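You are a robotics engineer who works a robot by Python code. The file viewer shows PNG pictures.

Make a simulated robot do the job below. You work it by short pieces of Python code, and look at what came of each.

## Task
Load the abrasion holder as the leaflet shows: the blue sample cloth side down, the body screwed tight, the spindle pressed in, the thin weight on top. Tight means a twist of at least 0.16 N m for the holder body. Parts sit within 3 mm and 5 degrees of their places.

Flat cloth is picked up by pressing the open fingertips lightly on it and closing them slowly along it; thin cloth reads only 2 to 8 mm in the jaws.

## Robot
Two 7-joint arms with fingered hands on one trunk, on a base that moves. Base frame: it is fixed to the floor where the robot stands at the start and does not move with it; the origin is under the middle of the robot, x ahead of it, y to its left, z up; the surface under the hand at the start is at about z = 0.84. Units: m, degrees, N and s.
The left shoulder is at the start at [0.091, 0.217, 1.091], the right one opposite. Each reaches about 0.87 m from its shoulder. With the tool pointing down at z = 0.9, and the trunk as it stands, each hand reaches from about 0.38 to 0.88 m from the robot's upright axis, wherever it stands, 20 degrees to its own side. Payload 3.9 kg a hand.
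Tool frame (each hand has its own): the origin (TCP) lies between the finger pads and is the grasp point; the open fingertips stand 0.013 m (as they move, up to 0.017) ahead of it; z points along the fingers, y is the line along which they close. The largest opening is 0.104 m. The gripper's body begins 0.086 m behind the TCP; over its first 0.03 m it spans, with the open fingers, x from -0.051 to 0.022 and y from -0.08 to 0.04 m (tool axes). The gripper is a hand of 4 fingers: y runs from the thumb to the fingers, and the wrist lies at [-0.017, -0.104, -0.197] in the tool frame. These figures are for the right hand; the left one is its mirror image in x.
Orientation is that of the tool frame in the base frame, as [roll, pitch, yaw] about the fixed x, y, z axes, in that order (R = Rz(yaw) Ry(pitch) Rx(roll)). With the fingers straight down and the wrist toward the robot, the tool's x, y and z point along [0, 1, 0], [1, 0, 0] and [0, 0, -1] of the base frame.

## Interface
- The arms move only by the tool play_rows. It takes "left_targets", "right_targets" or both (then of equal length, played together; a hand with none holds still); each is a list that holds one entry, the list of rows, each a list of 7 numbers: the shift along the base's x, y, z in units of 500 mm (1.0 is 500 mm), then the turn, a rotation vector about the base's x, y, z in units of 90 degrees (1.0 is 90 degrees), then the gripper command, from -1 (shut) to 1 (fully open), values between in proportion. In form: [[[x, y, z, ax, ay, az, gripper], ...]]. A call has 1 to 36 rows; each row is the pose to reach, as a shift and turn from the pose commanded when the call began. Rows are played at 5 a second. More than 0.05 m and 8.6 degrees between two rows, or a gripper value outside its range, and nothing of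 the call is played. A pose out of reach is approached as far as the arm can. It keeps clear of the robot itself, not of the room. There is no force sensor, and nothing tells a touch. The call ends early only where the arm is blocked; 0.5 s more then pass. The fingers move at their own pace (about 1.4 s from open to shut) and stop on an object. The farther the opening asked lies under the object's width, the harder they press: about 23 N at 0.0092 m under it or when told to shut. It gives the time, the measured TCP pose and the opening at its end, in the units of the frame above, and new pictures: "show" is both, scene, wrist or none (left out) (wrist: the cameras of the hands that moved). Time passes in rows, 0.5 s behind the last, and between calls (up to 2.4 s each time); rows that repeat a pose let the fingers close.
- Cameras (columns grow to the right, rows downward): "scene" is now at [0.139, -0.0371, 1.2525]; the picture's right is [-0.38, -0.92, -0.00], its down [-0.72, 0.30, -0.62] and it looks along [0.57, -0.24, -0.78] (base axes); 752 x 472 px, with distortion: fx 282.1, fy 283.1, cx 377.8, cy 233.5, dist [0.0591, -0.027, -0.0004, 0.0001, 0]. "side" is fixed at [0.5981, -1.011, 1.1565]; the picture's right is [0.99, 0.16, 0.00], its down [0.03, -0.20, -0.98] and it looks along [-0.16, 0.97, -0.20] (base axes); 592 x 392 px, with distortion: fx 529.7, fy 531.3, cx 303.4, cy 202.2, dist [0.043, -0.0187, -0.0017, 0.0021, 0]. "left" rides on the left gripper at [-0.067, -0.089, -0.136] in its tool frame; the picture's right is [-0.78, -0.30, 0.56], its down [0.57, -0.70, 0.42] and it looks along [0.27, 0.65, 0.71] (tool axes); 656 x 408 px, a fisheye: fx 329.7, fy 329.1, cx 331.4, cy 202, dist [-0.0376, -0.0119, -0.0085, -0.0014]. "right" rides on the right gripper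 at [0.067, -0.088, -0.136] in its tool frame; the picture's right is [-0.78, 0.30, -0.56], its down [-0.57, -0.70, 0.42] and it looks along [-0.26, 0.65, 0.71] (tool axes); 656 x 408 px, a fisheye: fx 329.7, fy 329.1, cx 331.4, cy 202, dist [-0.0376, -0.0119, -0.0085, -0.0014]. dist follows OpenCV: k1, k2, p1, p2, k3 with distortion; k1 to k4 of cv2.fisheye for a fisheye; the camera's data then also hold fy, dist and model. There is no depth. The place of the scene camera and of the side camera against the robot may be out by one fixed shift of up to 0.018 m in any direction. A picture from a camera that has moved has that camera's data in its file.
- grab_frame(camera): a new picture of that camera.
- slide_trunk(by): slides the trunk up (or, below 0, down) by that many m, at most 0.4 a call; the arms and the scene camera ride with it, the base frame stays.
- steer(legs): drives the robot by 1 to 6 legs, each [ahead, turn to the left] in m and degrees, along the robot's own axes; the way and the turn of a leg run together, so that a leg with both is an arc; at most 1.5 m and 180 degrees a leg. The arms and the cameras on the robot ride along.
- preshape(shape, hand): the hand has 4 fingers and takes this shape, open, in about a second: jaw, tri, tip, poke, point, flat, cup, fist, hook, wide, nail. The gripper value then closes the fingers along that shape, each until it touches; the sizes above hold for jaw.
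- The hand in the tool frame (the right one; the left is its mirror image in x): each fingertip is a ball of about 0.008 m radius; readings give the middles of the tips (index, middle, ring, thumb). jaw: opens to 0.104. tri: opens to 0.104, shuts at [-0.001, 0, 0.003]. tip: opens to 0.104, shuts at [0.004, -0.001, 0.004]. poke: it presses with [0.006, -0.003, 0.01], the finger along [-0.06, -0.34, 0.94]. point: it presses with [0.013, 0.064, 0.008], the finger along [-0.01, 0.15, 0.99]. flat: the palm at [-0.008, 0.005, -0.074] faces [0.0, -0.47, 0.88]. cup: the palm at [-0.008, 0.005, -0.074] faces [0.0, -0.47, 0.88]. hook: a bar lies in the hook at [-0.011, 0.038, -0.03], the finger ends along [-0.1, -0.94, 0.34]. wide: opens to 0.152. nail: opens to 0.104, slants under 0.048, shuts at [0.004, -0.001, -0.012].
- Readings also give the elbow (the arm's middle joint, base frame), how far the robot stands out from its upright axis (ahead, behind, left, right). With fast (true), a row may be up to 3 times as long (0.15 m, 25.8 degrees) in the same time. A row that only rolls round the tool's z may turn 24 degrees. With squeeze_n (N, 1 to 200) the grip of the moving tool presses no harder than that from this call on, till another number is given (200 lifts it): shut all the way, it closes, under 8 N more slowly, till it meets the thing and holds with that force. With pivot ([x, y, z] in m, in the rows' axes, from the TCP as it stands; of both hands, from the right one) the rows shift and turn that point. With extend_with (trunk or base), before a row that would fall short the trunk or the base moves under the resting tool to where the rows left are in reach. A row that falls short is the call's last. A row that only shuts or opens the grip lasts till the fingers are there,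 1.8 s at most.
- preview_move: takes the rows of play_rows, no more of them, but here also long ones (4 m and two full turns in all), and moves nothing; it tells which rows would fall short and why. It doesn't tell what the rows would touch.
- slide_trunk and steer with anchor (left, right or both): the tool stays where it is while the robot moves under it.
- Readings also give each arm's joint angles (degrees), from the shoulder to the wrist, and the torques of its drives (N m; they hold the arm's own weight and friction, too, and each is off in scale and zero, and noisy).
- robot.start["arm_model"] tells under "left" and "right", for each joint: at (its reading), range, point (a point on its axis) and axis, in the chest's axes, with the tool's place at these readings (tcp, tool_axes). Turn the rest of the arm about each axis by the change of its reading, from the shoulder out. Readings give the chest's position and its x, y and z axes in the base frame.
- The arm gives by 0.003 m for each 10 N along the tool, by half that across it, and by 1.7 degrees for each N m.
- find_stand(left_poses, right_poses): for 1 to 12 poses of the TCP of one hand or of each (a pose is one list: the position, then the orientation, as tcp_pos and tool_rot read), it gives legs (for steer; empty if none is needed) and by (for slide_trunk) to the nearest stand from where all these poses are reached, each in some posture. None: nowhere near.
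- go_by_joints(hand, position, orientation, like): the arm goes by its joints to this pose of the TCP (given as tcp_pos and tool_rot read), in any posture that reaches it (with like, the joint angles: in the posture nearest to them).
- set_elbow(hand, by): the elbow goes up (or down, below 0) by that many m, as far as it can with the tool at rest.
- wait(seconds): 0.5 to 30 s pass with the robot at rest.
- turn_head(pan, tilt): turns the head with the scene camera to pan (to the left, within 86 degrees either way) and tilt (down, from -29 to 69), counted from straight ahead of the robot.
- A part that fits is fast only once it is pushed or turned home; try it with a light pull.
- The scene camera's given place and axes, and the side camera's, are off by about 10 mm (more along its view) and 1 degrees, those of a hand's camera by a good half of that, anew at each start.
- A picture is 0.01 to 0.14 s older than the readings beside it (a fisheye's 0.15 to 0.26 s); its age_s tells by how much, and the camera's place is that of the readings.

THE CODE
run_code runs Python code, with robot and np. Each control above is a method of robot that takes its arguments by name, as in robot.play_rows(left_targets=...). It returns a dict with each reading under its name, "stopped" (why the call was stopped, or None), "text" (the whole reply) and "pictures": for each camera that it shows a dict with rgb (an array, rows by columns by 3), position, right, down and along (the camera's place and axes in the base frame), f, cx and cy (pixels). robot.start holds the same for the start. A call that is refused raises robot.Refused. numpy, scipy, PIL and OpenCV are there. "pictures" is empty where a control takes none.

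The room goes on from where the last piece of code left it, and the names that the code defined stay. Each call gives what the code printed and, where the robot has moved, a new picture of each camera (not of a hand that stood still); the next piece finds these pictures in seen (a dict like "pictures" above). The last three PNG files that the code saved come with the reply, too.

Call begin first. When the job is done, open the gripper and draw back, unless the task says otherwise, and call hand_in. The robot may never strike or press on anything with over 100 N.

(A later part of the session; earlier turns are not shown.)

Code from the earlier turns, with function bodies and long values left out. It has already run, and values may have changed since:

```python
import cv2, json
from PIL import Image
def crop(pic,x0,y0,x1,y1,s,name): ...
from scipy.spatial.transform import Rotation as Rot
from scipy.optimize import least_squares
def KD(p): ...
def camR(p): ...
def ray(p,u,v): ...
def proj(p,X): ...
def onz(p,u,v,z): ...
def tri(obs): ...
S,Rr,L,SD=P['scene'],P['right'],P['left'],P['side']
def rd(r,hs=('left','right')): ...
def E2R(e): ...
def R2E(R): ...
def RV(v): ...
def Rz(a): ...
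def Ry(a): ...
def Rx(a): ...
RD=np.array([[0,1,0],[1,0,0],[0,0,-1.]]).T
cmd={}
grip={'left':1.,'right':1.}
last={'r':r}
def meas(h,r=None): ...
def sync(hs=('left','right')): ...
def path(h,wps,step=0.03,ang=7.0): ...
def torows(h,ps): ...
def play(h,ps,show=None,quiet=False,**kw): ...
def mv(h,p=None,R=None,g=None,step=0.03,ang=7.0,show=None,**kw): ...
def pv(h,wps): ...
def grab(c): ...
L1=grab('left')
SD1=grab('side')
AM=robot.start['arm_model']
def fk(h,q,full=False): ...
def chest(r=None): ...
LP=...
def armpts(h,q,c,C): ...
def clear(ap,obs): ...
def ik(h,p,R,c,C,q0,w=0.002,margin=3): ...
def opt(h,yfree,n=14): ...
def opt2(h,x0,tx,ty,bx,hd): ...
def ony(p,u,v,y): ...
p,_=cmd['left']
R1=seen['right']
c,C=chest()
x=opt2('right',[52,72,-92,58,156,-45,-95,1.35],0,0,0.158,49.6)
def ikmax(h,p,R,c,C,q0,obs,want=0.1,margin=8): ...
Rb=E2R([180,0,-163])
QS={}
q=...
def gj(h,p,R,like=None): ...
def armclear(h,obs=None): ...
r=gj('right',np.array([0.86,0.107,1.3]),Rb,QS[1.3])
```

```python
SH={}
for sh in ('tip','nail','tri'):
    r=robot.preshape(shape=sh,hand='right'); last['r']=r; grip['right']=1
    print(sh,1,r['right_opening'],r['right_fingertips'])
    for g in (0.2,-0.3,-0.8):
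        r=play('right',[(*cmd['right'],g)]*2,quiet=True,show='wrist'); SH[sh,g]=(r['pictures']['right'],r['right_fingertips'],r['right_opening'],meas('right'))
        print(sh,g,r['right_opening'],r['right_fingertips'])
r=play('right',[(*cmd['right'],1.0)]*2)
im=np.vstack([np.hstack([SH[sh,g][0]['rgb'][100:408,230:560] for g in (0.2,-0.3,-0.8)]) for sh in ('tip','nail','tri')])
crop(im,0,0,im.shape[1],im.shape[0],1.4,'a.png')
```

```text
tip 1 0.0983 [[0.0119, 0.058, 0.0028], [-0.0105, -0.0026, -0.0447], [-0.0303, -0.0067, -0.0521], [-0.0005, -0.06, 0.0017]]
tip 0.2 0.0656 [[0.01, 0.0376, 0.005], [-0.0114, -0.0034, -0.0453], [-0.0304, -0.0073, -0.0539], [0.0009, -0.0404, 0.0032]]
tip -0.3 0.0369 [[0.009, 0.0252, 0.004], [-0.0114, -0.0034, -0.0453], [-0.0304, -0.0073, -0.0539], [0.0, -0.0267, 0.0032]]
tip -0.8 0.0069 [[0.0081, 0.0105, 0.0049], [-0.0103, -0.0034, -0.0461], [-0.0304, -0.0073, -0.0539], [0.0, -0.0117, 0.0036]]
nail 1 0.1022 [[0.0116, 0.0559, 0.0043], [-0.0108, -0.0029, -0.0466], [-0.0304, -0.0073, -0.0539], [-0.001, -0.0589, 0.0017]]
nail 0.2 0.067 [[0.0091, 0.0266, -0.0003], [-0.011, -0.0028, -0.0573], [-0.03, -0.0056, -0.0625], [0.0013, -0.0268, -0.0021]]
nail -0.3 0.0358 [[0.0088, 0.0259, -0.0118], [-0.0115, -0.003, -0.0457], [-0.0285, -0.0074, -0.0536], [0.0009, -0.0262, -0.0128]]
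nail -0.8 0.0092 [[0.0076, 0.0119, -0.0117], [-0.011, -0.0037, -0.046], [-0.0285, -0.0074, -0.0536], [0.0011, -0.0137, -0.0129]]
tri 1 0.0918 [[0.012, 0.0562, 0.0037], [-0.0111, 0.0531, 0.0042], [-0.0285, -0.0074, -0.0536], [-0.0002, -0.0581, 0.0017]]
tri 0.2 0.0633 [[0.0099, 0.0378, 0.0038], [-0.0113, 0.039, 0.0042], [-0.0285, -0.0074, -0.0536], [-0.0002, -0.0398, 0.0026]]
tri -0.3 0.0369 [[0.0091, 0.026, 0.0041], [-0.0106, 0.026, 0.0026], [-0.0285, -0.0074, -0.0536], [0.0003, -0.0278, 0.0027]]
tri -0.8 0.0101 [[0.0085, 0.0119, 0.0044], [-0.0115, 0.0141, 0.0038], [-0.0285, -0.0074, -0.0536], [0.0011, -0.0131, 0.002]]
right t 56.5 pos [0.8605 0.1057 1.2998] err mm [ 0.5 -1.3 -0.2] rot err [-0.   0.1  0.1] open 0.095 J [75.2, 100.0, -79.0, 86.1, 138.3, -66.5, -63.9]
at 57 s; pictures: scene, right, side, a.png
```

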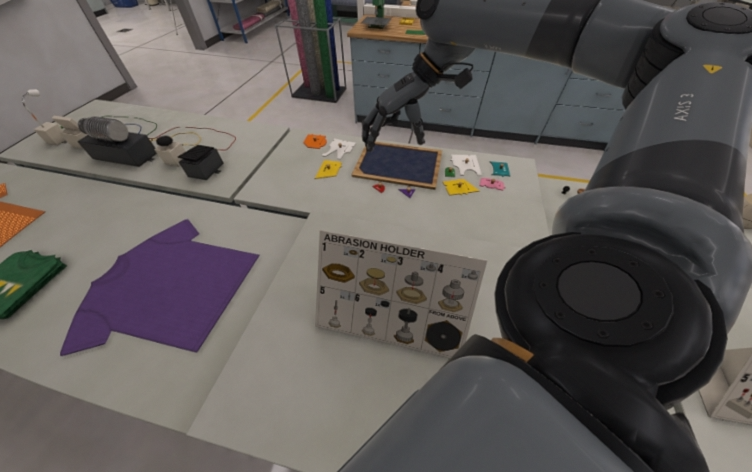

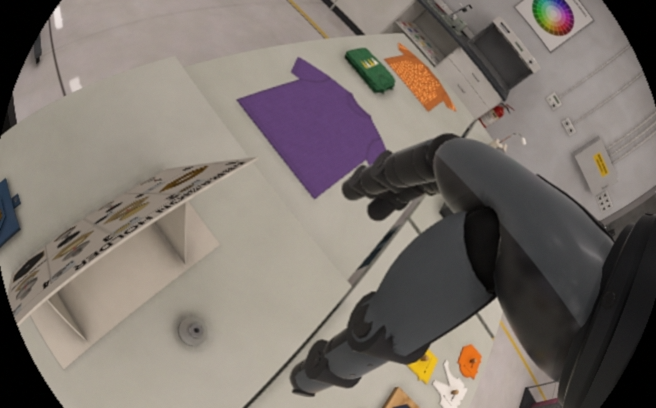

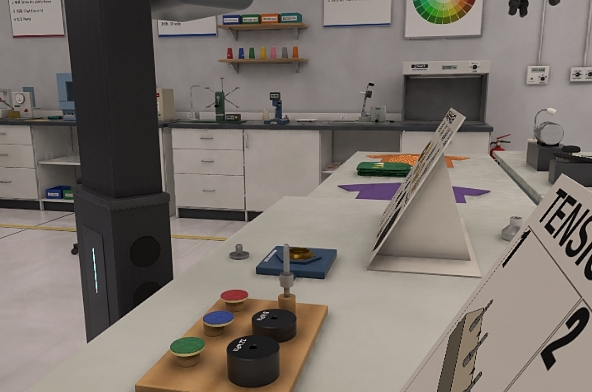

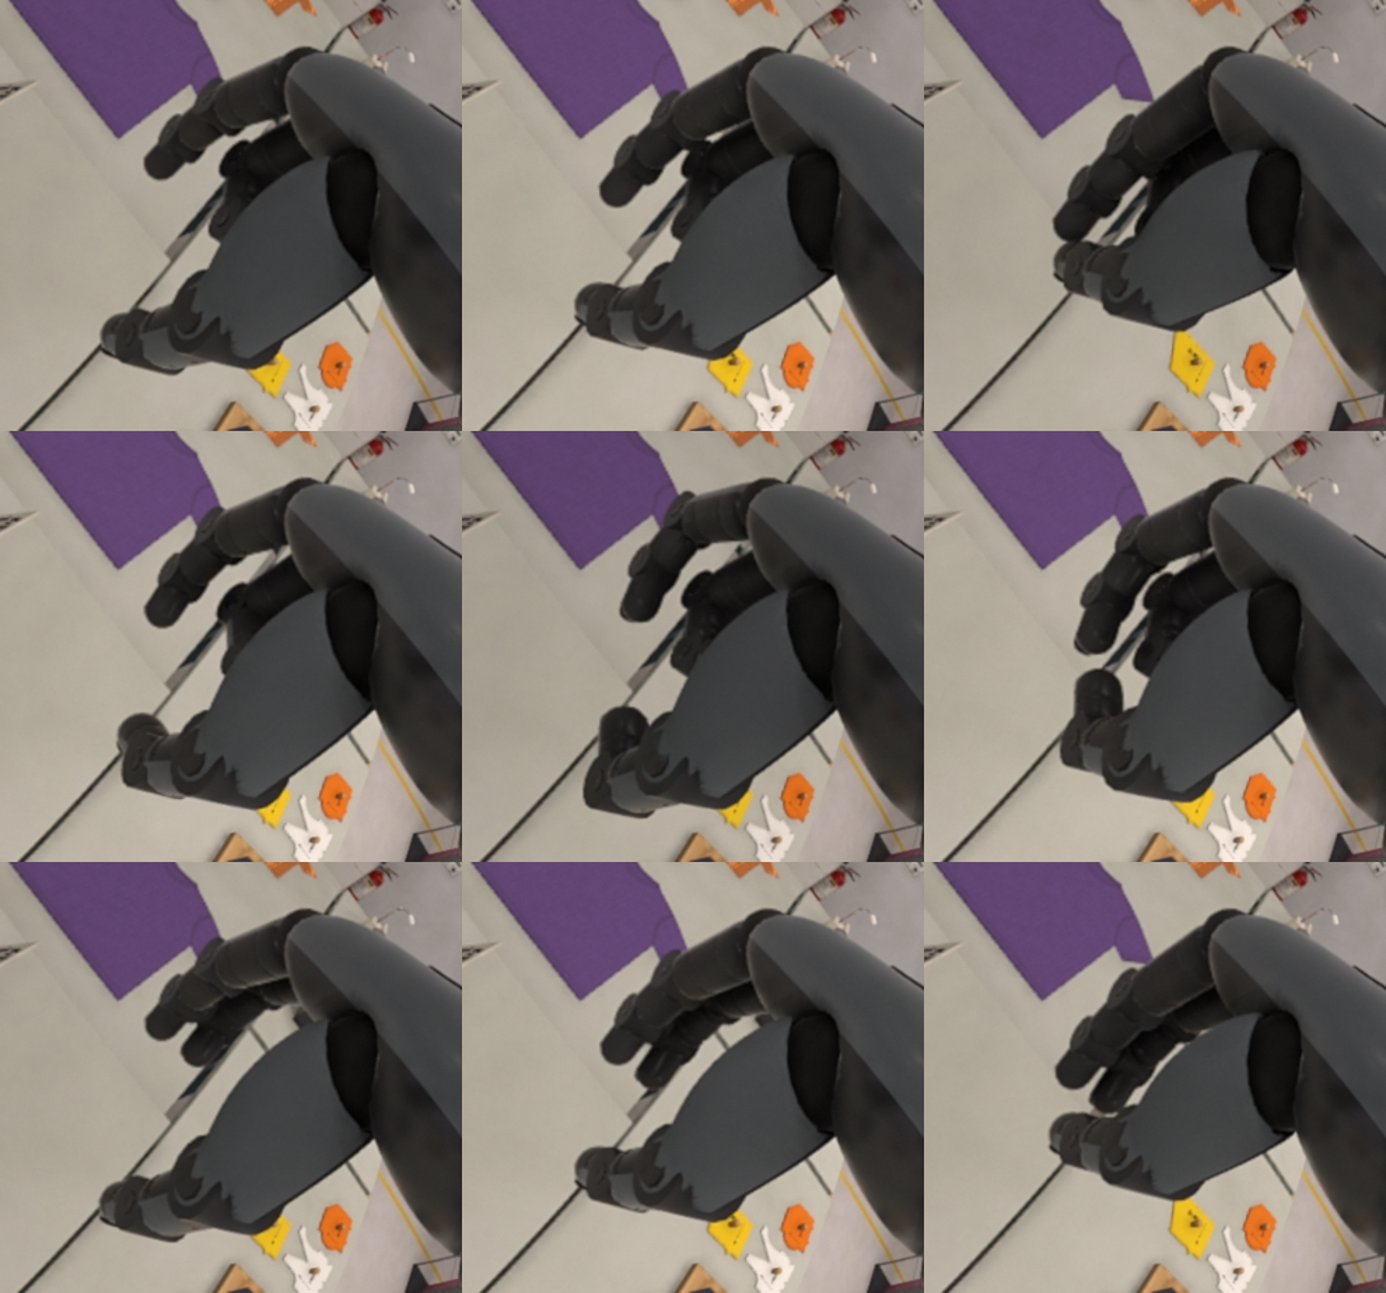

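```python
views=[]
def snap(c):
    r=robot.grab_frame(camera=c); p=r['pictures'][c]; return p
print(robot.grab_frame(camera='right').keys())
views.append(snap('right'))
for z in (1.2,1.12,1.05,1.0):
    r=mv('right',[0.865,0.107,z],Rb,step=0.02); cl=armclear('right'); print(cl,r['right_elbow'],r['chest position'])
    robot.wait(seconds=0.5); views.append(snap('right'))
    if cl[0]<0.045: break
im=np.hstack([v['rgb'][200:408,130:330] for v in views]); crop(im,0,0,im.shape[1],im.shape[0],1.5,'a.png')
```

```text
dict_keys(['stopped', 'text', 'taken', 'pictures'])
right t 61.5 pos [0.8661 0.1077 1.1998] err mm [ 1.1  0.7 -0.2] rot err [-0.   0.1  0.1] open 0.095 J [66.5, 93.3, -82.2, 81.7, 141.2, -57.2, -72.9]
(np.float64(0.128), np.int64(30)) [0.6492, -0.1823, 1.523] [0.1584, 0.0009, 1.4648]
right t 64.7 pos [0.8663 0.1084 1.1208] err mm [1.3 1.4 0.8] rot err [-0.   0.1  0.1] open 0.095 J [61.6, 86.0, -85.6, 75.1, 145.1, -51.7, -80.6]
(np.float64(0.094), np.int64(30)) [0.66, -0.1584, 1.4912] [0.1585, 0.0004, 1.4616]
right t 67.8 pos [0.865  0.1065 1.0481] err mm [ 0.  -0.5 -1.9] rot err [-0.   0.1  0.1] open 0.095 J [51.8, 77.7, -79.4, 66.5, 144.3, -50.1, -85.8]
(np.float64(0.086), np.int64(27)) [0.6628, -0.1413, 1.4413] [0.159, -0.0001, 1.4589]
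right t 70.6 pos [0.865  0.1076 0.9971] err mm [ 0.   0.6 -2.9] rot err [-0.2  0.   0.3] open 0.095 J [45.6, 69.1, -73.7, 56.3, 142.1, -51.0, -90.1]
(np.float64(0.067), np.int64(27)) [0.6643, -0.1205, 1.4007] [0.158, 0.0, 1.4611]
at 72 s; pictures: scene, right, side, a.png
```

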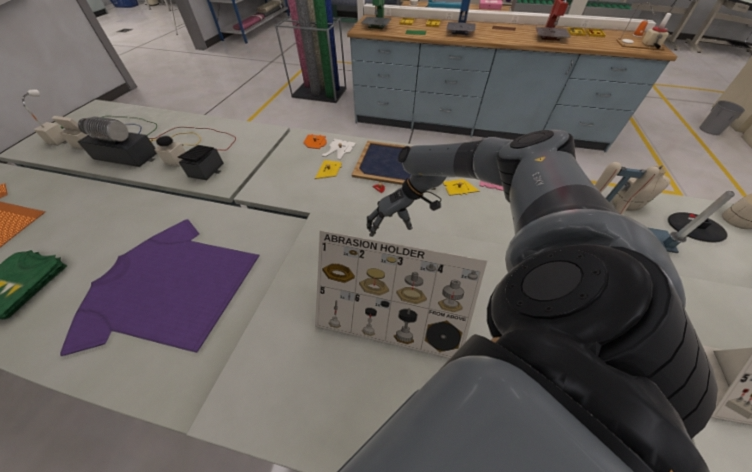

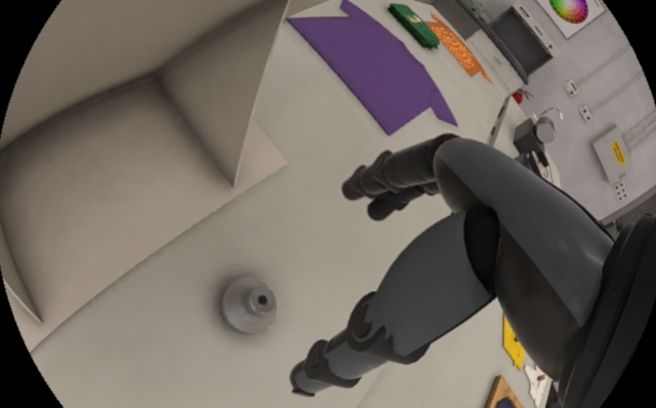

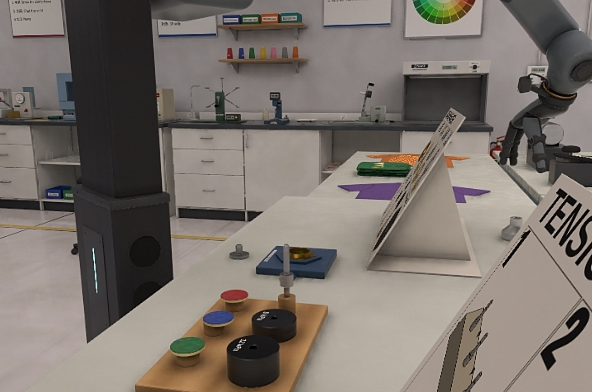

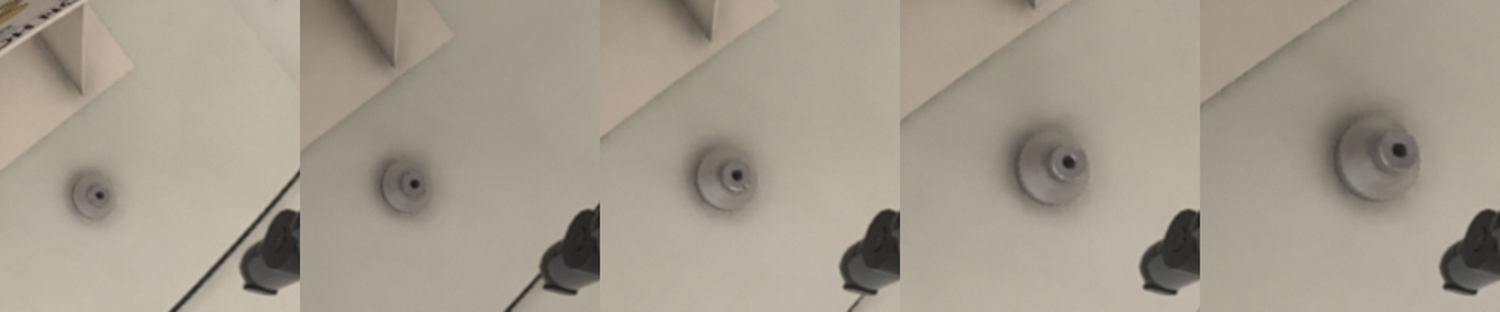

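```python
def darkc(p,u,v,rad):
    g=p['rgb'].astype(float).mean(2); y,x=np.mgrid[:g.shape[0],:g.shape[1]]
    for i in range(3):
        m=(x-u)**2+(y-v)**2<rad**2; lo=g[m].min(); hi=np.percentile(g[m],70); w=np.clip((hi*0.8+lo*0.2)-g,0,None)*m
        u=(w*x).sum()/w.sum(); v=(w*y).sum()/w.sum()
    return u,v
obs=[]
for i,(u,v) in enumerate([(99,195),(414,184),(736,175),(1069,162),(1399,149)]):
    uu,vv=darkc(views[i],130+u/1.5-200*i,200+v/1.5,4+i); obs.append((views[i],uu,vv))
print([(round(o[1],1),round(o[2],1)) for o in obs]); print(tri(obs)); print(tri(obs+[(R1,207,273.3),(L1,488,255)]))
print([onz(*o,0.89) for o in obs])
v=views[-1]; print('foot corner',tri([(views[0],130+134/1.5,200+67/1.5),(v,288,163),(views[1],130+455/1.5-200,200+36/1.5)]))
r=robot.slide_trunk(by=-0.06); last['r']=r; cmd['right']=(cmd['right'][0]+[0,0,-0.06],Rb); sync(['left']); rd(r,['right']); print(armclear('right'))
robot.wait(seconds=0.5); views.append(snap('right')); crop(views[-1],150,130,450,408,4,'a.png')
```

```text
[(np.float64(196.0), np.float64(329.9)), (np.float64(205.9), np.float64(322.3)), (np.float64(220.8), np.float64(316.5)), (np.float64(241.9), np.float64(308.0)), (np.float64(262.3), np.float64(299.8))]
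(array([0.8651, 0.1099, 0.8928]), [0.0018, 0.0008, 0.0005, 0.0006, 0.0021])
(array([0.8638, 0.1076, 0.8987]), [0.0016, 0.0015, 0.0013, 0.001, 0.0026, 0.0045, 0.0025])
[array([0.8635, 0.1105, 0.89  ]), array([0.8648, 0.1111, 0.89  ]), array([0.8654, 0.1112, 0.89  ]), array([0.8659, 0.1104, 0.89  ]), array([0.8675, 0.1104, 0.89  ])]
foot corner (array([0.7813, 0.2714, 0.8471]), [0.0024, 0.0016, 0.0011])
t 75.6 stopped None
right [0.8648, 0.1073, 0.938] [-179.8, -0.2, -162.9] open 0.095 J [45.4, 69.2, -73.2, 56.6, 141.7, -51.0, -89.8] elb [0.662, -0.1221, 1.34]
(np.float64(0.074), np.int64(27))
at 77 s; pictures: scene, right, left, side, a.png
```

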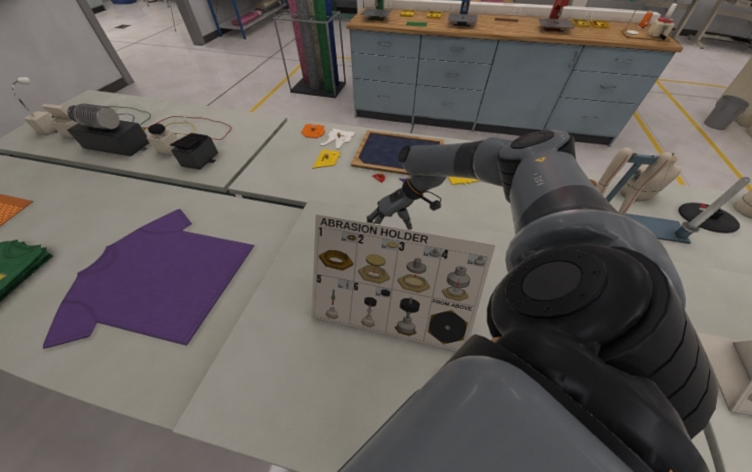

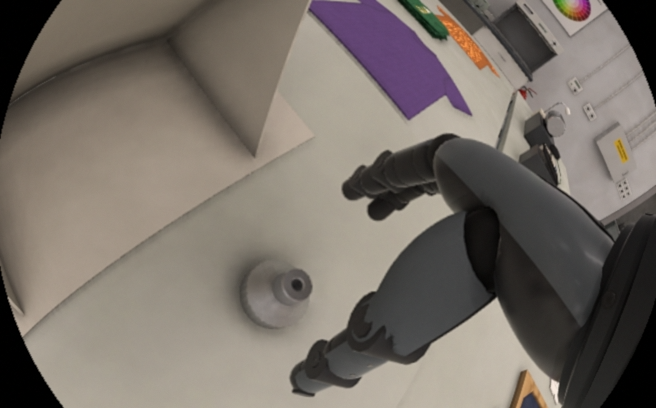

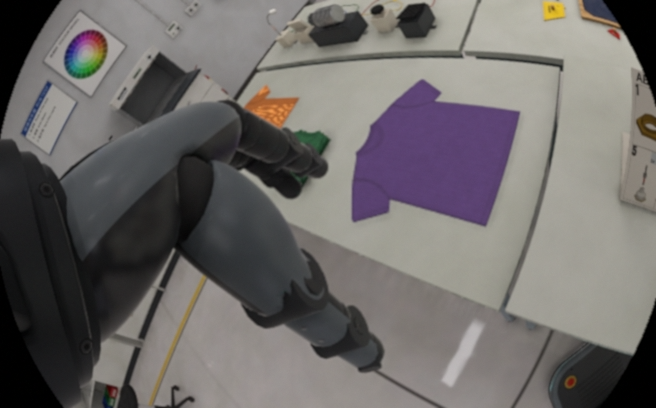

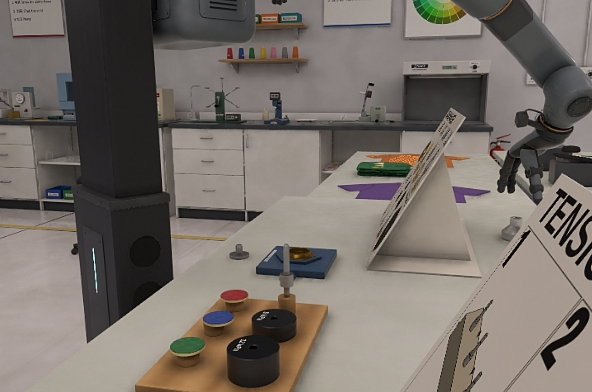

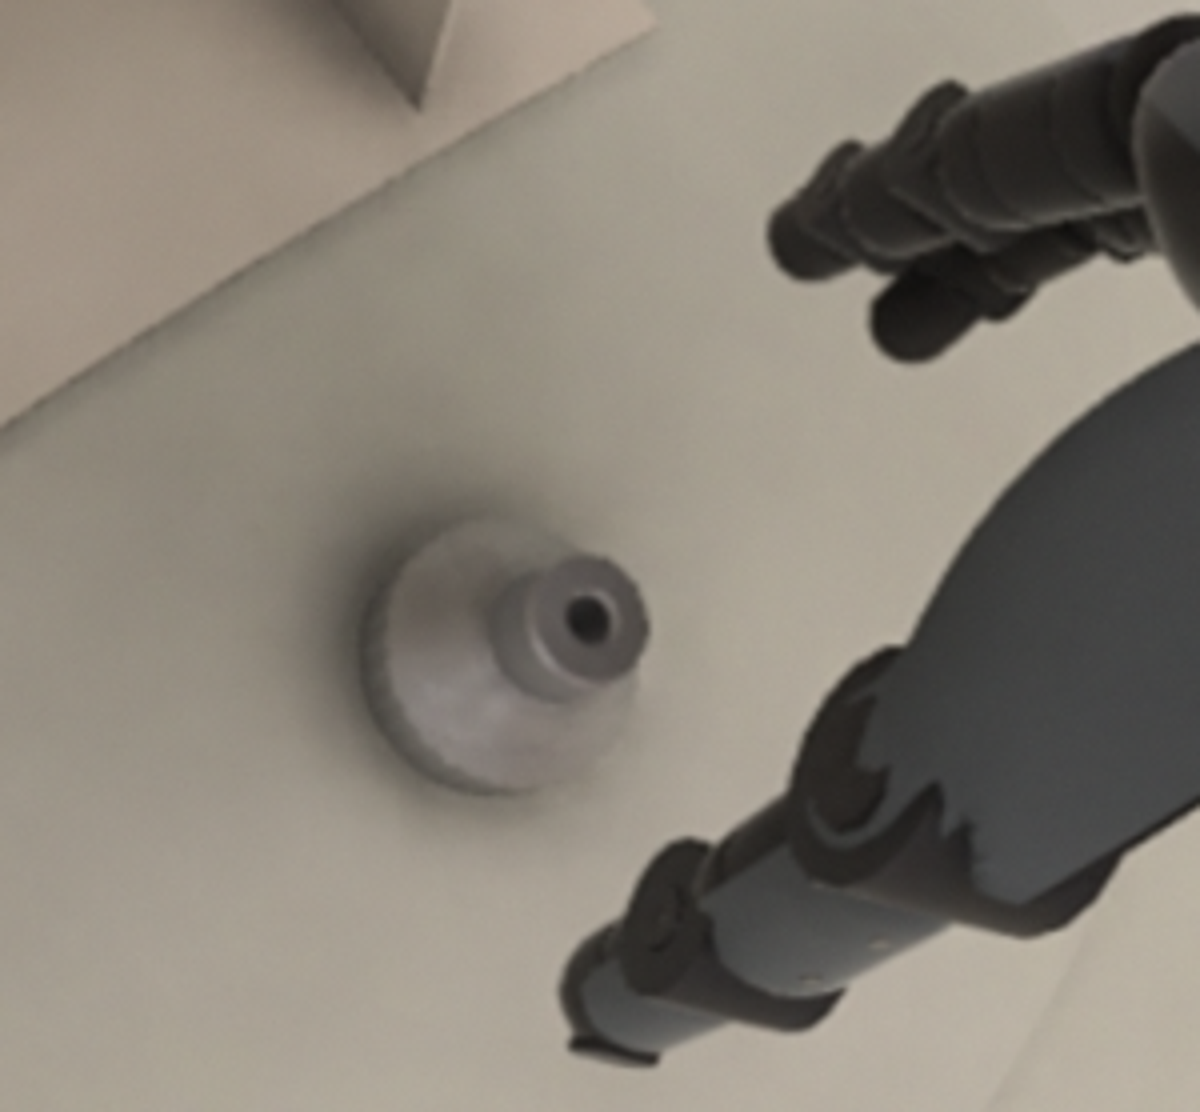

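```python
def tipsW(h,r=None):
    r=r or last['r']; p,R=meas(h,r); return p+np.array(r[h+'_fingertips'])@R.T
last['r']=robot.wait(seconds=0.5)
v=snap('right'); print(proj(v,tipsW('right'))); print(last['r']['right_fingertips'])
u,vv=darkc(v,297,285,8); print(u,vv); obs.append((v,u,vv)); print(tri(obs)); print(onz(v,u,vv,0.89),onz(v,u,vv,0.895))
sd=snap('side'); print(proj(sd,tipsW('right'))); crop(sd,460,140,580,260,8,'a.png')
print(proj(sd,[[0.865,0.11,0.893]]))
def circ(c,r,n=48,R=np.eye(3)): 
    a=np.linspace(0,2*np.pi,n,endpoint=False); return np.array(c)+np.c_[r*np.cos(a),r*np.sin(a),0*a]@R.T
def overlay(p,sets,box,s,name=None,gain=1.0):
    x0,y0,x1,y1=box
    im=np.array(Image.fromarray(p['rgb']).crop(box).resize((int((x1-x0)*s),int((y1-y0)*s)),Image.BICUBIC))
    if gain!=1: im=(255*(im/255.)**(1/gain)).astype(np.uint8)
    cols=[(255,0,0),(0,255,0),(0,200,255),(255,255,0),(255,0,255),(255,128,0)]
    for i,X in enumerate(sets):
        for uv in proj(p,X): cv2.circle(im,(int(round((uv[0]+.5-x0)*s)),int(round((uv[1]+.5-y0)*s))),1,cols[i%6],-1)
    if name: Image.fromarray(im).save(name)
    return im
b=onz(v,u,vv,0.892)
_=overlay(v,[circ(b,0.011),circ(b-[0,0,0.017],0.011),circ(b-[0,0,0.033],0.025),circ(b-[0,0,0.047],0.025)],(225,240,335,340),9,'b.png')
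```

```text
[[345.4945 179.8086]
 [371.1868 201.6441]
 [448.07   274.2302]
 [296.3015 367.7963]]
[[0.0126, 0.0589, 0.002], [-0.0113, 0.0601, 0.0044], [-0.0285, -0.0074, -0.0536], [0.0, -0.0598, 0.001]]
296.5431130314407 284.68121735847467
(array([0.8658, 0.1112, 0.8876]), [0.0022, 0.0009, 0.0006, 0.0003, 0.002, 0.0014])
[0.8661 0.1086 0.89  ] [0.865  0.1057 0.895 ]
[[503.5737 198.6845]
 [513.8691 199.4159]
 [542.2249 177.0334]
 [541.172  209.7326]]
[[522.1528 224.1559]]
at 81 s; pictures: scene, side, a.png, b.png
```

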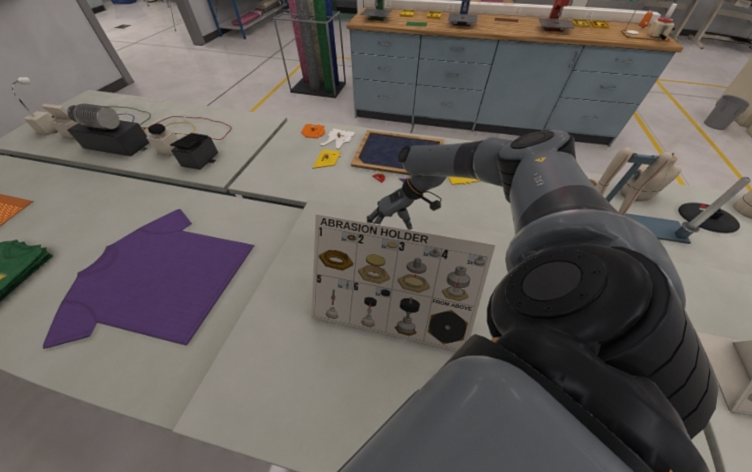

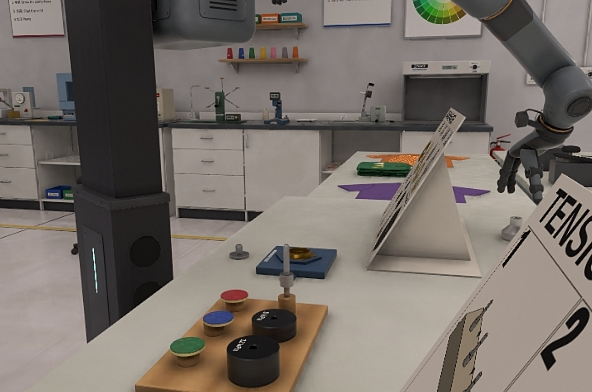

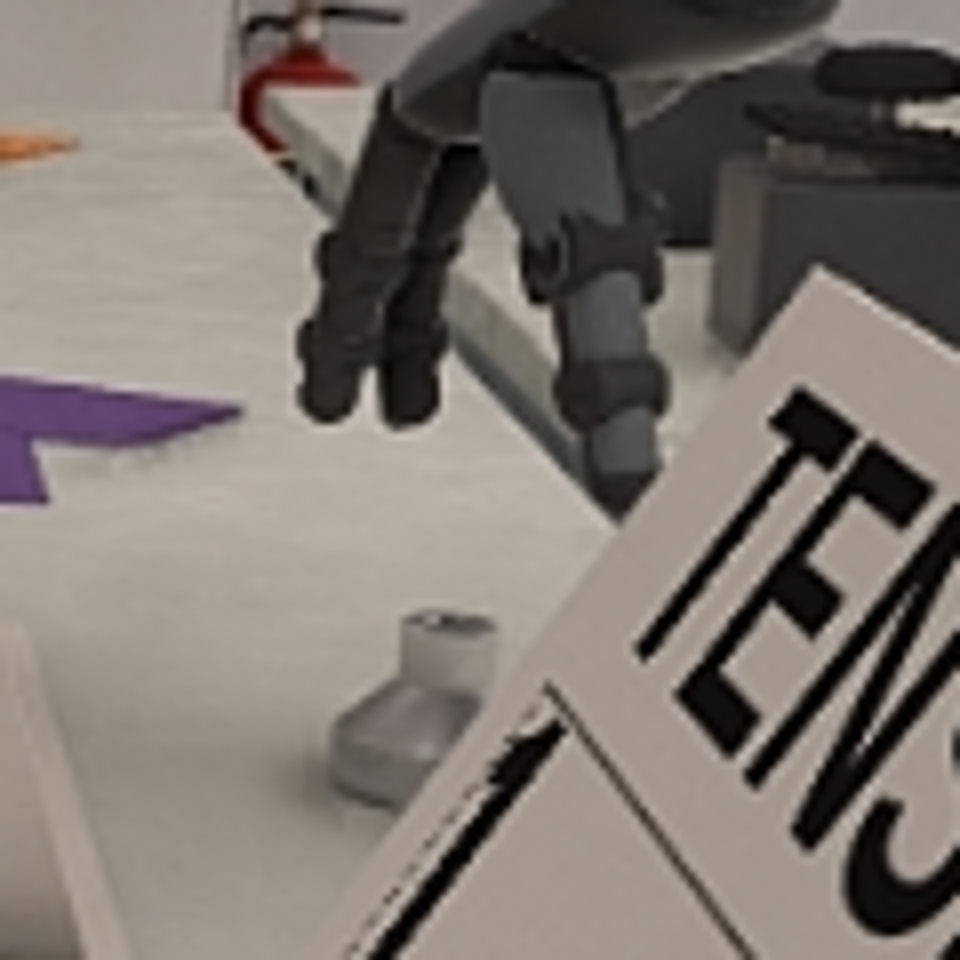

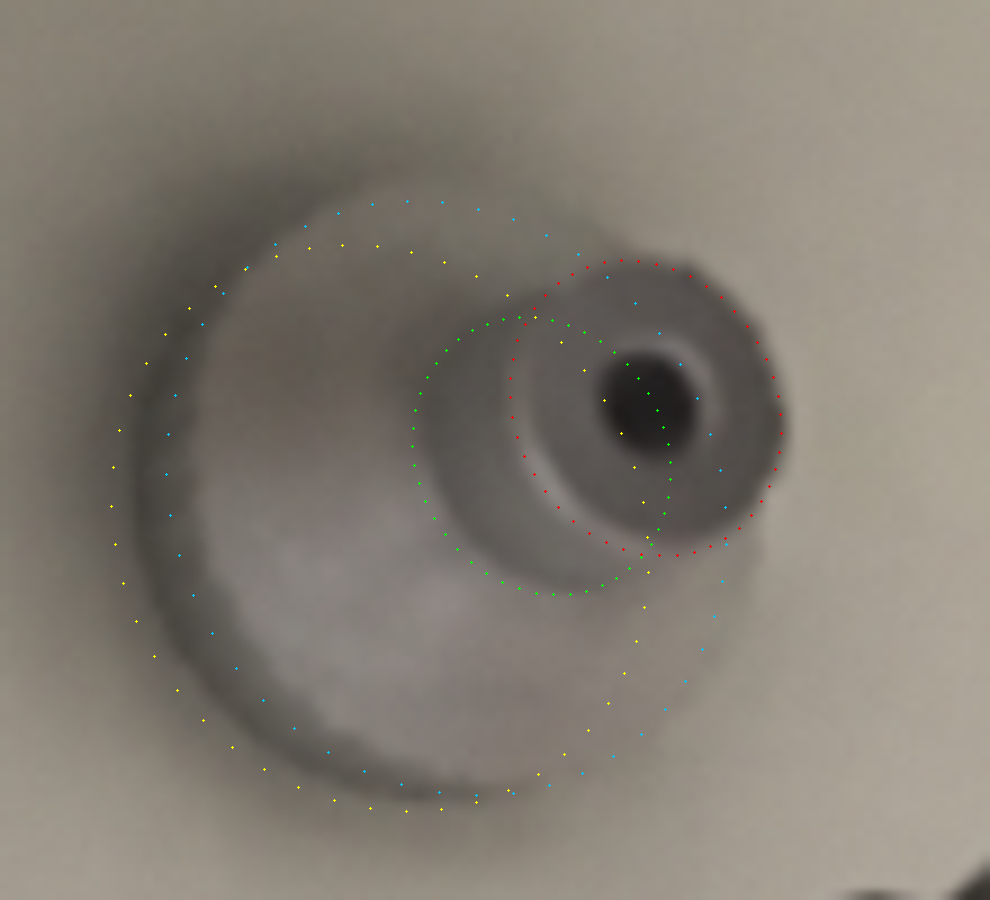

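```python
X,res=tri([(v,u-6.5,vv-9.5),(sd,519,227)]); print(X,res)
print(tri([(o[0],o[1]-6.5,o[2]-9.5) for o in obs]))
print(ony(sd,519,227,0.113), [onz(v,u-6.5,vv-9.5,z) for z in (0.882,0.886,0.89)])
print(meas('right')[0],cmd['right'][0])
```

```text
[0.8596 0.112  0.8863] [0.0003, 0.0003]
(array([0.8529, 0.1116, 0.8924]), [0.0082, 0.0039, 0.0011, 0.002, 0.005, 0.0061])
[0.8601 0.113  0.8861] [array([0.86  , 0.1146, 0.882 ]), array([0.8593, 0.1122, 0.886 ]), array([0.8586, 0.1099, 0.89  ])]
[0.8649 0.1073 0.9375] [0.865 0.107 0.94 ]
at 81 s; pictures: none, as the robot has not moved
```

```python
def trunk(by):
    r=robot.slide_trunk(by=by); last['r']=r
    for h in cmd: cmd[h]=(cmd[h][0]+[0,0,by],cmd[h][1])
    print('trunk',r['stopped'],r['chest position'],'R',r['right_tcp_pos'],'L',r['left_tcp_pos']); return r
mv('right',[0.859,0.111,0.94],Rb,g=0.1)
trunk(-0.03); print(armclear('right'))
trunk(-0.028); print(armclear('right'))
v=snap('right'); sd=snap('side'); crop(v,220,160,460,400,4,'a.png'); crop(sd,400,20,592,260,4,'b.png')
```

```text
right t 83.9 pos [0.859  0.1103 0.9392] err mm [ 0.  -0.7 -0.8] rot err [-0.2  0.   0.1] open 0.0646 J [45.3, 70.1, -73.6, 59.2, 141.3, -49.3, -88.7]
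trunk None [0.1587, 0.0006, 1.3741] R [0.8586, 0.1096, 0.9091] L [0.235, 0.5276, 1.3697]
(np.float64(0.066), np.int64(13))
trunk None [0.1585, 0.0004, 1.3426] R [0.86, 0.1085, 0.8812] L [0.2364, 0.527, 1.342]
(np.float64(0.044), np.int64(13))
at 86 s; pictures: scene, right, left, side, a.png, b.png
```

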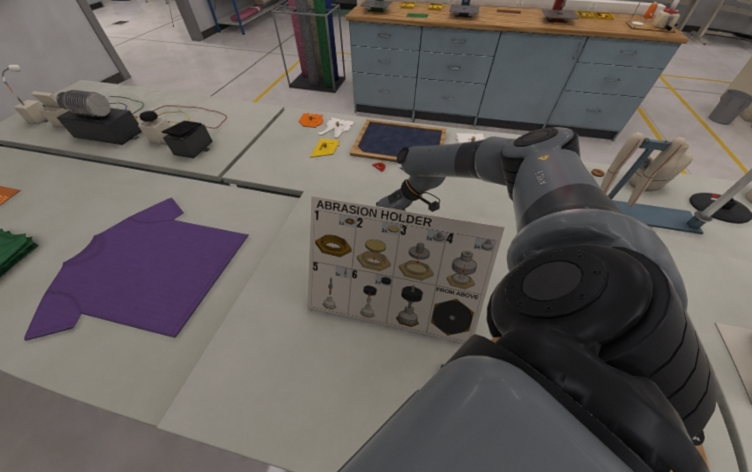

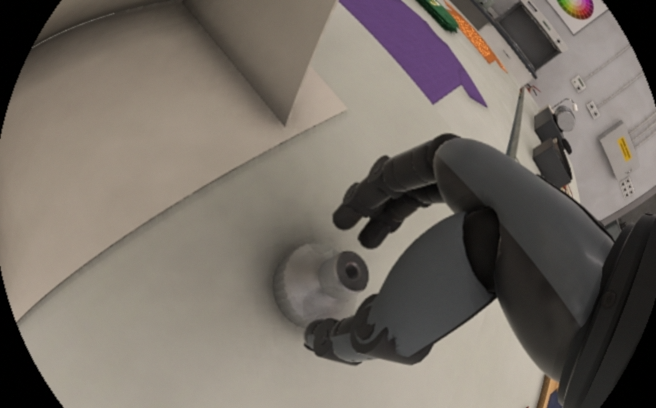

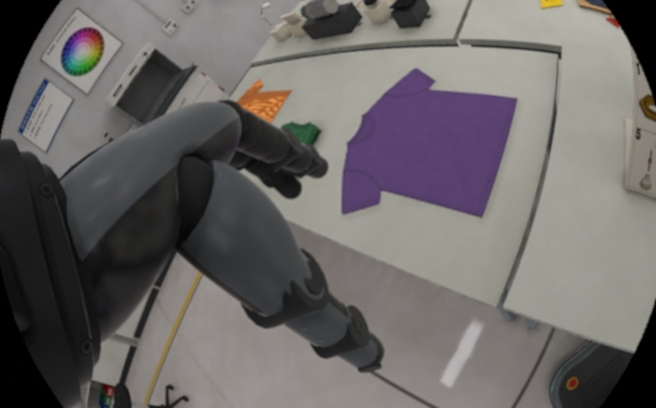

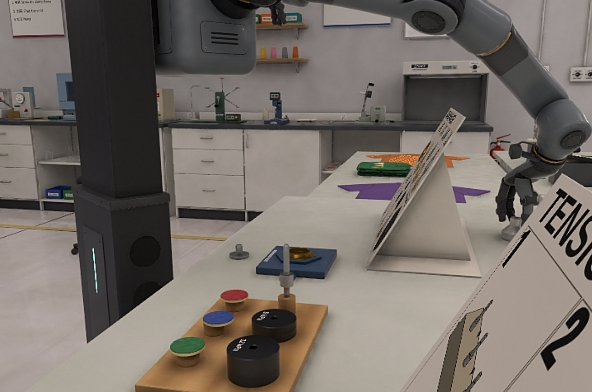

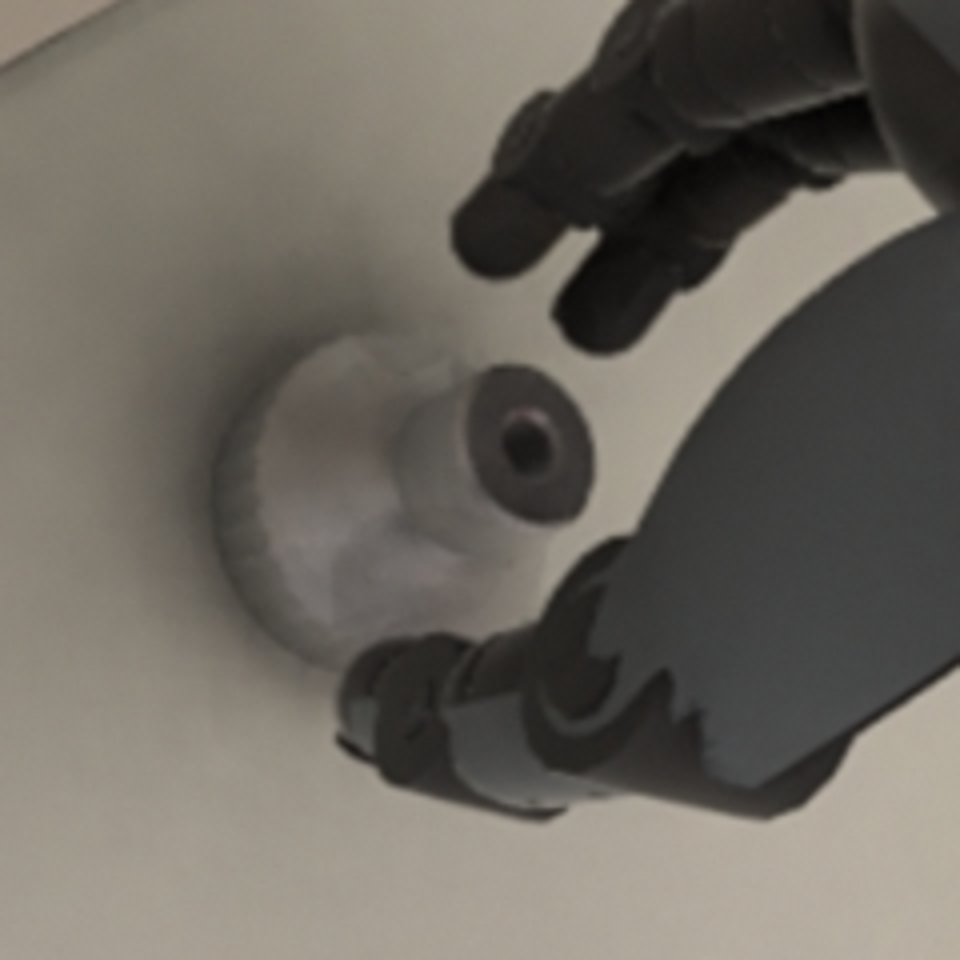

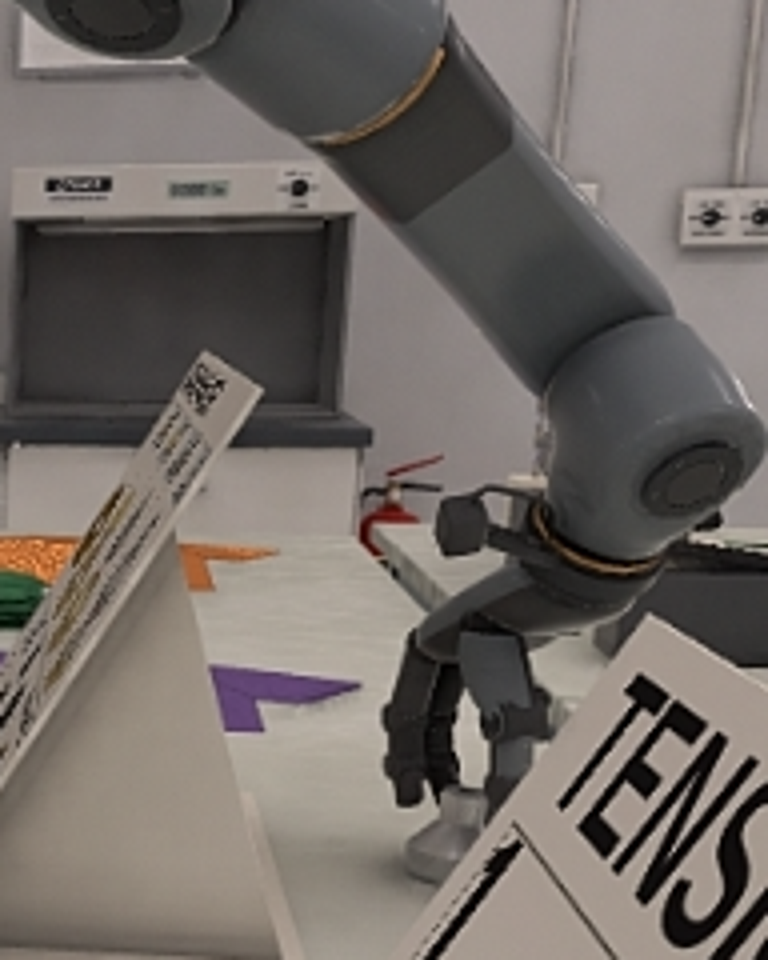

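```python
def gripto(h,g,n=2,**kw):
    r=play(h,[(*cmd[h],g)]*n,quiet=True,**kw); print(h,'grip',g,'t',r['time_s'],'open',r[h+'_opening'],'tips',r[h+'_fingertips']); return r
mv('right',[0.859,0.112,0.880],Rb)
gripto('right',-1,n=4,squeeze_n=15)
trunk(0.03)
r=robot.wait(seconds=0.5); last['r']=r; print(r['right_opening'],r['right_fingertips'])
v=snap('right'); sd=snap('side'); crop(v,220,160,460,400,4,'a.png'); crop(sd,460,140,580,260,8,'b.png')
```

```text
right t 86.7 pos [0.8595 0.1106 0.8777] err mm [ 0.5 -1.4 -2.3] rot err [-0.2  0.   0.2] open 0.0571 J [45.5, 69.6, -73.9, 58.7, 141.5, -49.4, -88.9]
right grip -1 t 89.3 open 0.0152 tips [[0.0079, 0.013, 0.0039], [-0.0113, 0.0137, 0.0026], [-0.0301, -0.0078, -0.0616], [-0.0001, -0.0184, 0.0032]]
trunk None [0.1604, -0.0001, 1.3726] R [0.8588, 0.1127, 0.9071] L [0.2366, 0.5283, 1.3712]
0.0143 [[0.0074, 0.0134, 0.0054], [-0.0112, 0.0139, 0.0039], [-0.0297, -0.0034, -0.0636], [0.0, -0.0176, 0.0027]]
at 91 s; pictures: scene, right, left, side, a.png, b.png
```

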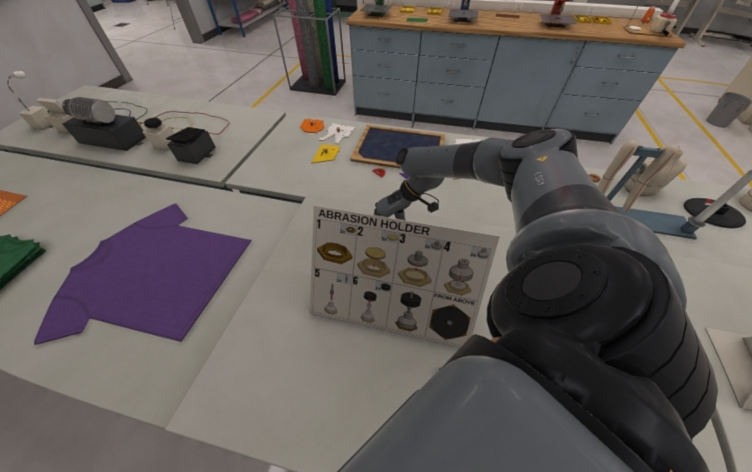

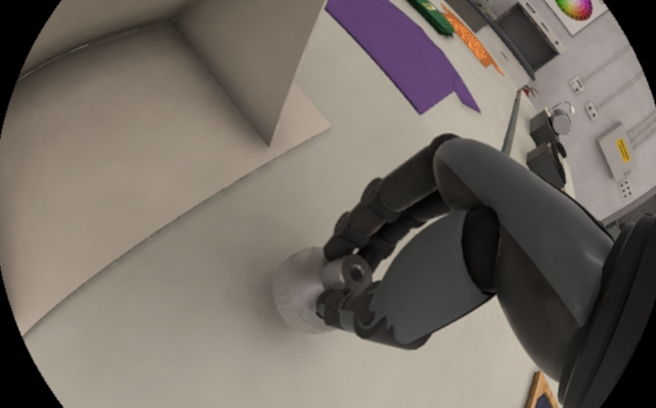

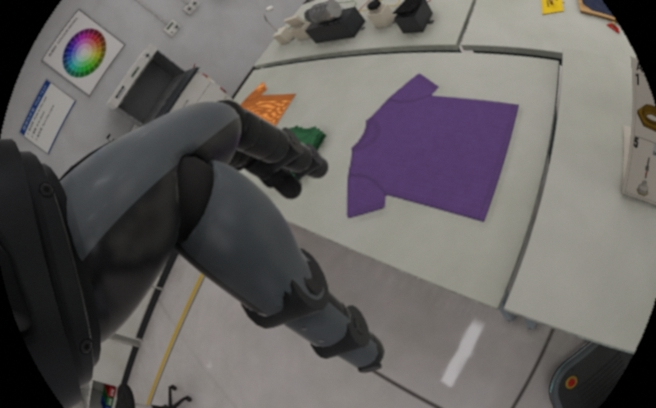

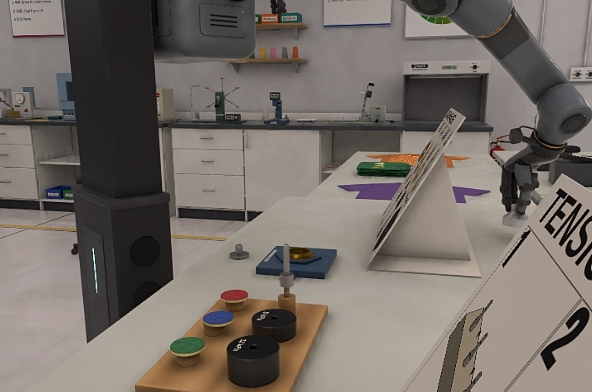

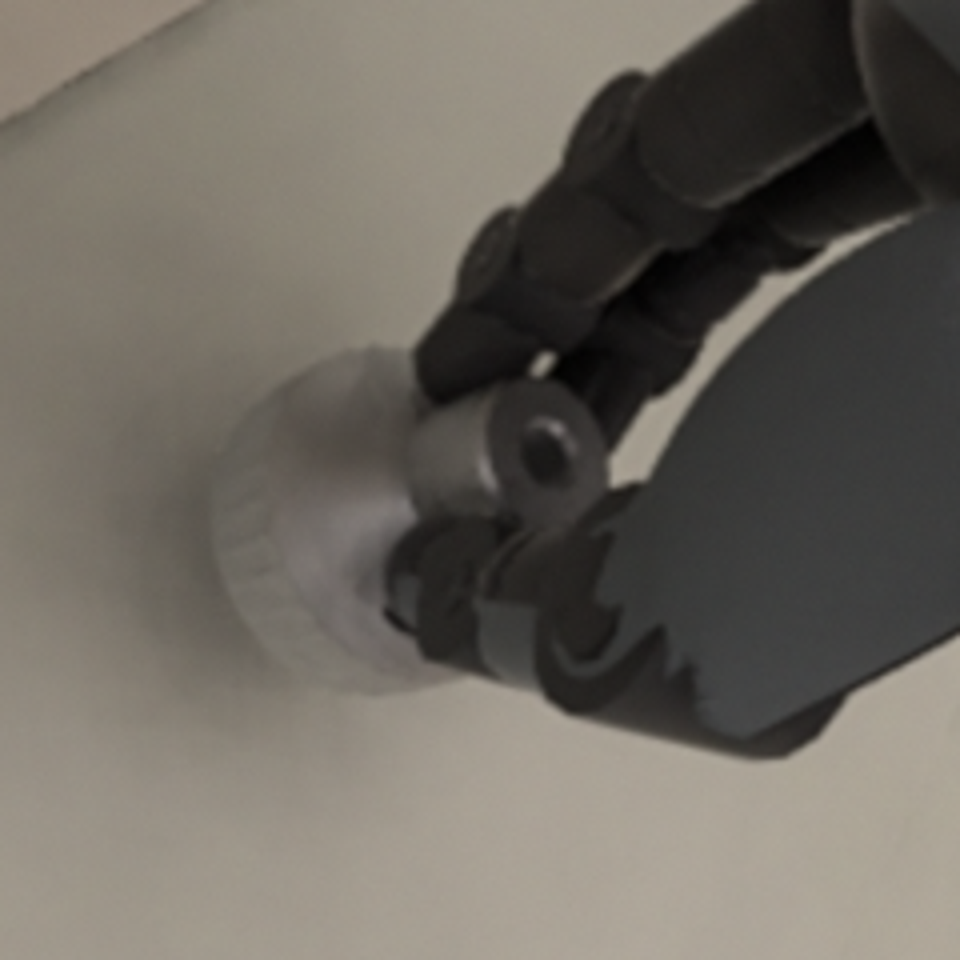

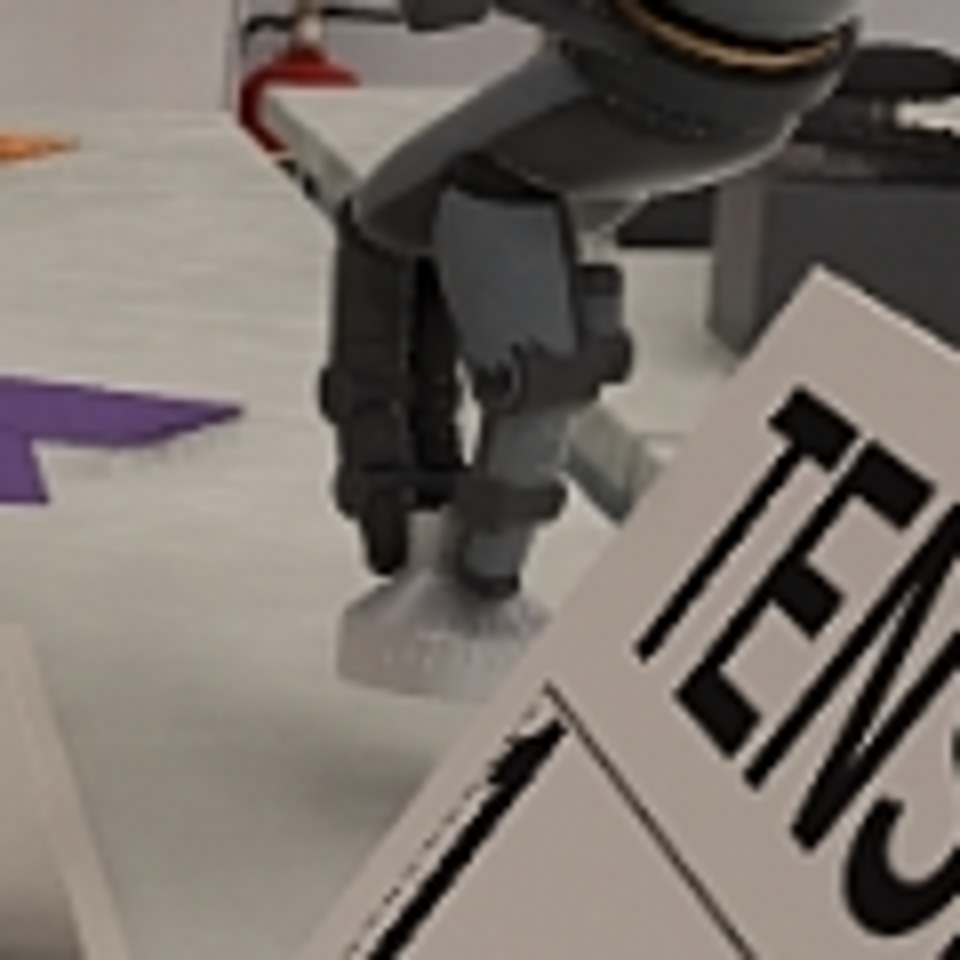

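```python
vs=[v]
trunk(0.09); vs.append(snap('right')); print(last['r']['right_fingertips'])
mv('right',[0.865,0.112,1.1],Rb,step=0.02); vs.append(snap('right')); print(armclear('right'),last['r']['right_fingertips'])
mv('right',[0.865,0.112,1.24],Rb,step=0.02); vs.append(snap('right')); print(armclear('right'),last['r']['right_fingertips'])
def strip(ps,box,s,name):
    x0,y0,x1,y1=box; im=np.hstack([p['rgb'][y0:y1,x0:x1] for p in ps]); crop(im,0,0,im.shape[1],im.shape[0],s,name)
strip(vs,(260,220,390,350),3,'a.png')
```

```text
trunk None [0.158, 0.0003, 1.4612] R [0.8588, 0.1125, 0.997] L [0.2365, 0.5289, 1.4596]
[[0.0074, 0.0134, 0.0054], [-0.0112, 0.0139, 0.0039], [-0.0297, -0.0034, -0.0636], [0.0, -0.0176, 0.0027]]
right t 94.2 pos [0.8631 0.1116 1.0975] err mm [-1.9 -0.4 -2.5] rot err [-0.1  0.1  0.1] open 0.0138 J [51.7, 83.2, -74.2, 74.2, 139.2, -51.4, -78.7]
(np.float64(0.088), np.int64(30)) [[0.0074, 0.0134, 0.0054], [-0.0113, 0.0132, 0.0033], [-0.0297, -0.0034, -0.0636], [-0.0001, -0.0192, 0.0031]]
right t 95.9 pos [0.8638 0.1116 1.2375] err mm [-1.2 -0.4 -2.5] rot err [-0.1  0.1  0.1] open 0.0138 J [59.5, 95.2, -69.0, 84.1, 136.4, -61.1, -67.3]
(np.float64(0.153), np.int64(30)) [[0.0074, 0.0134, 0.0054], [-0.0113, 0.0132, 0.0033], [-0.0297, -0.0034, -0.0636], [-0.0001, -0.0192, 0.0031]]
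at 96 s; pictures: scene, right, left, side, a.png
```

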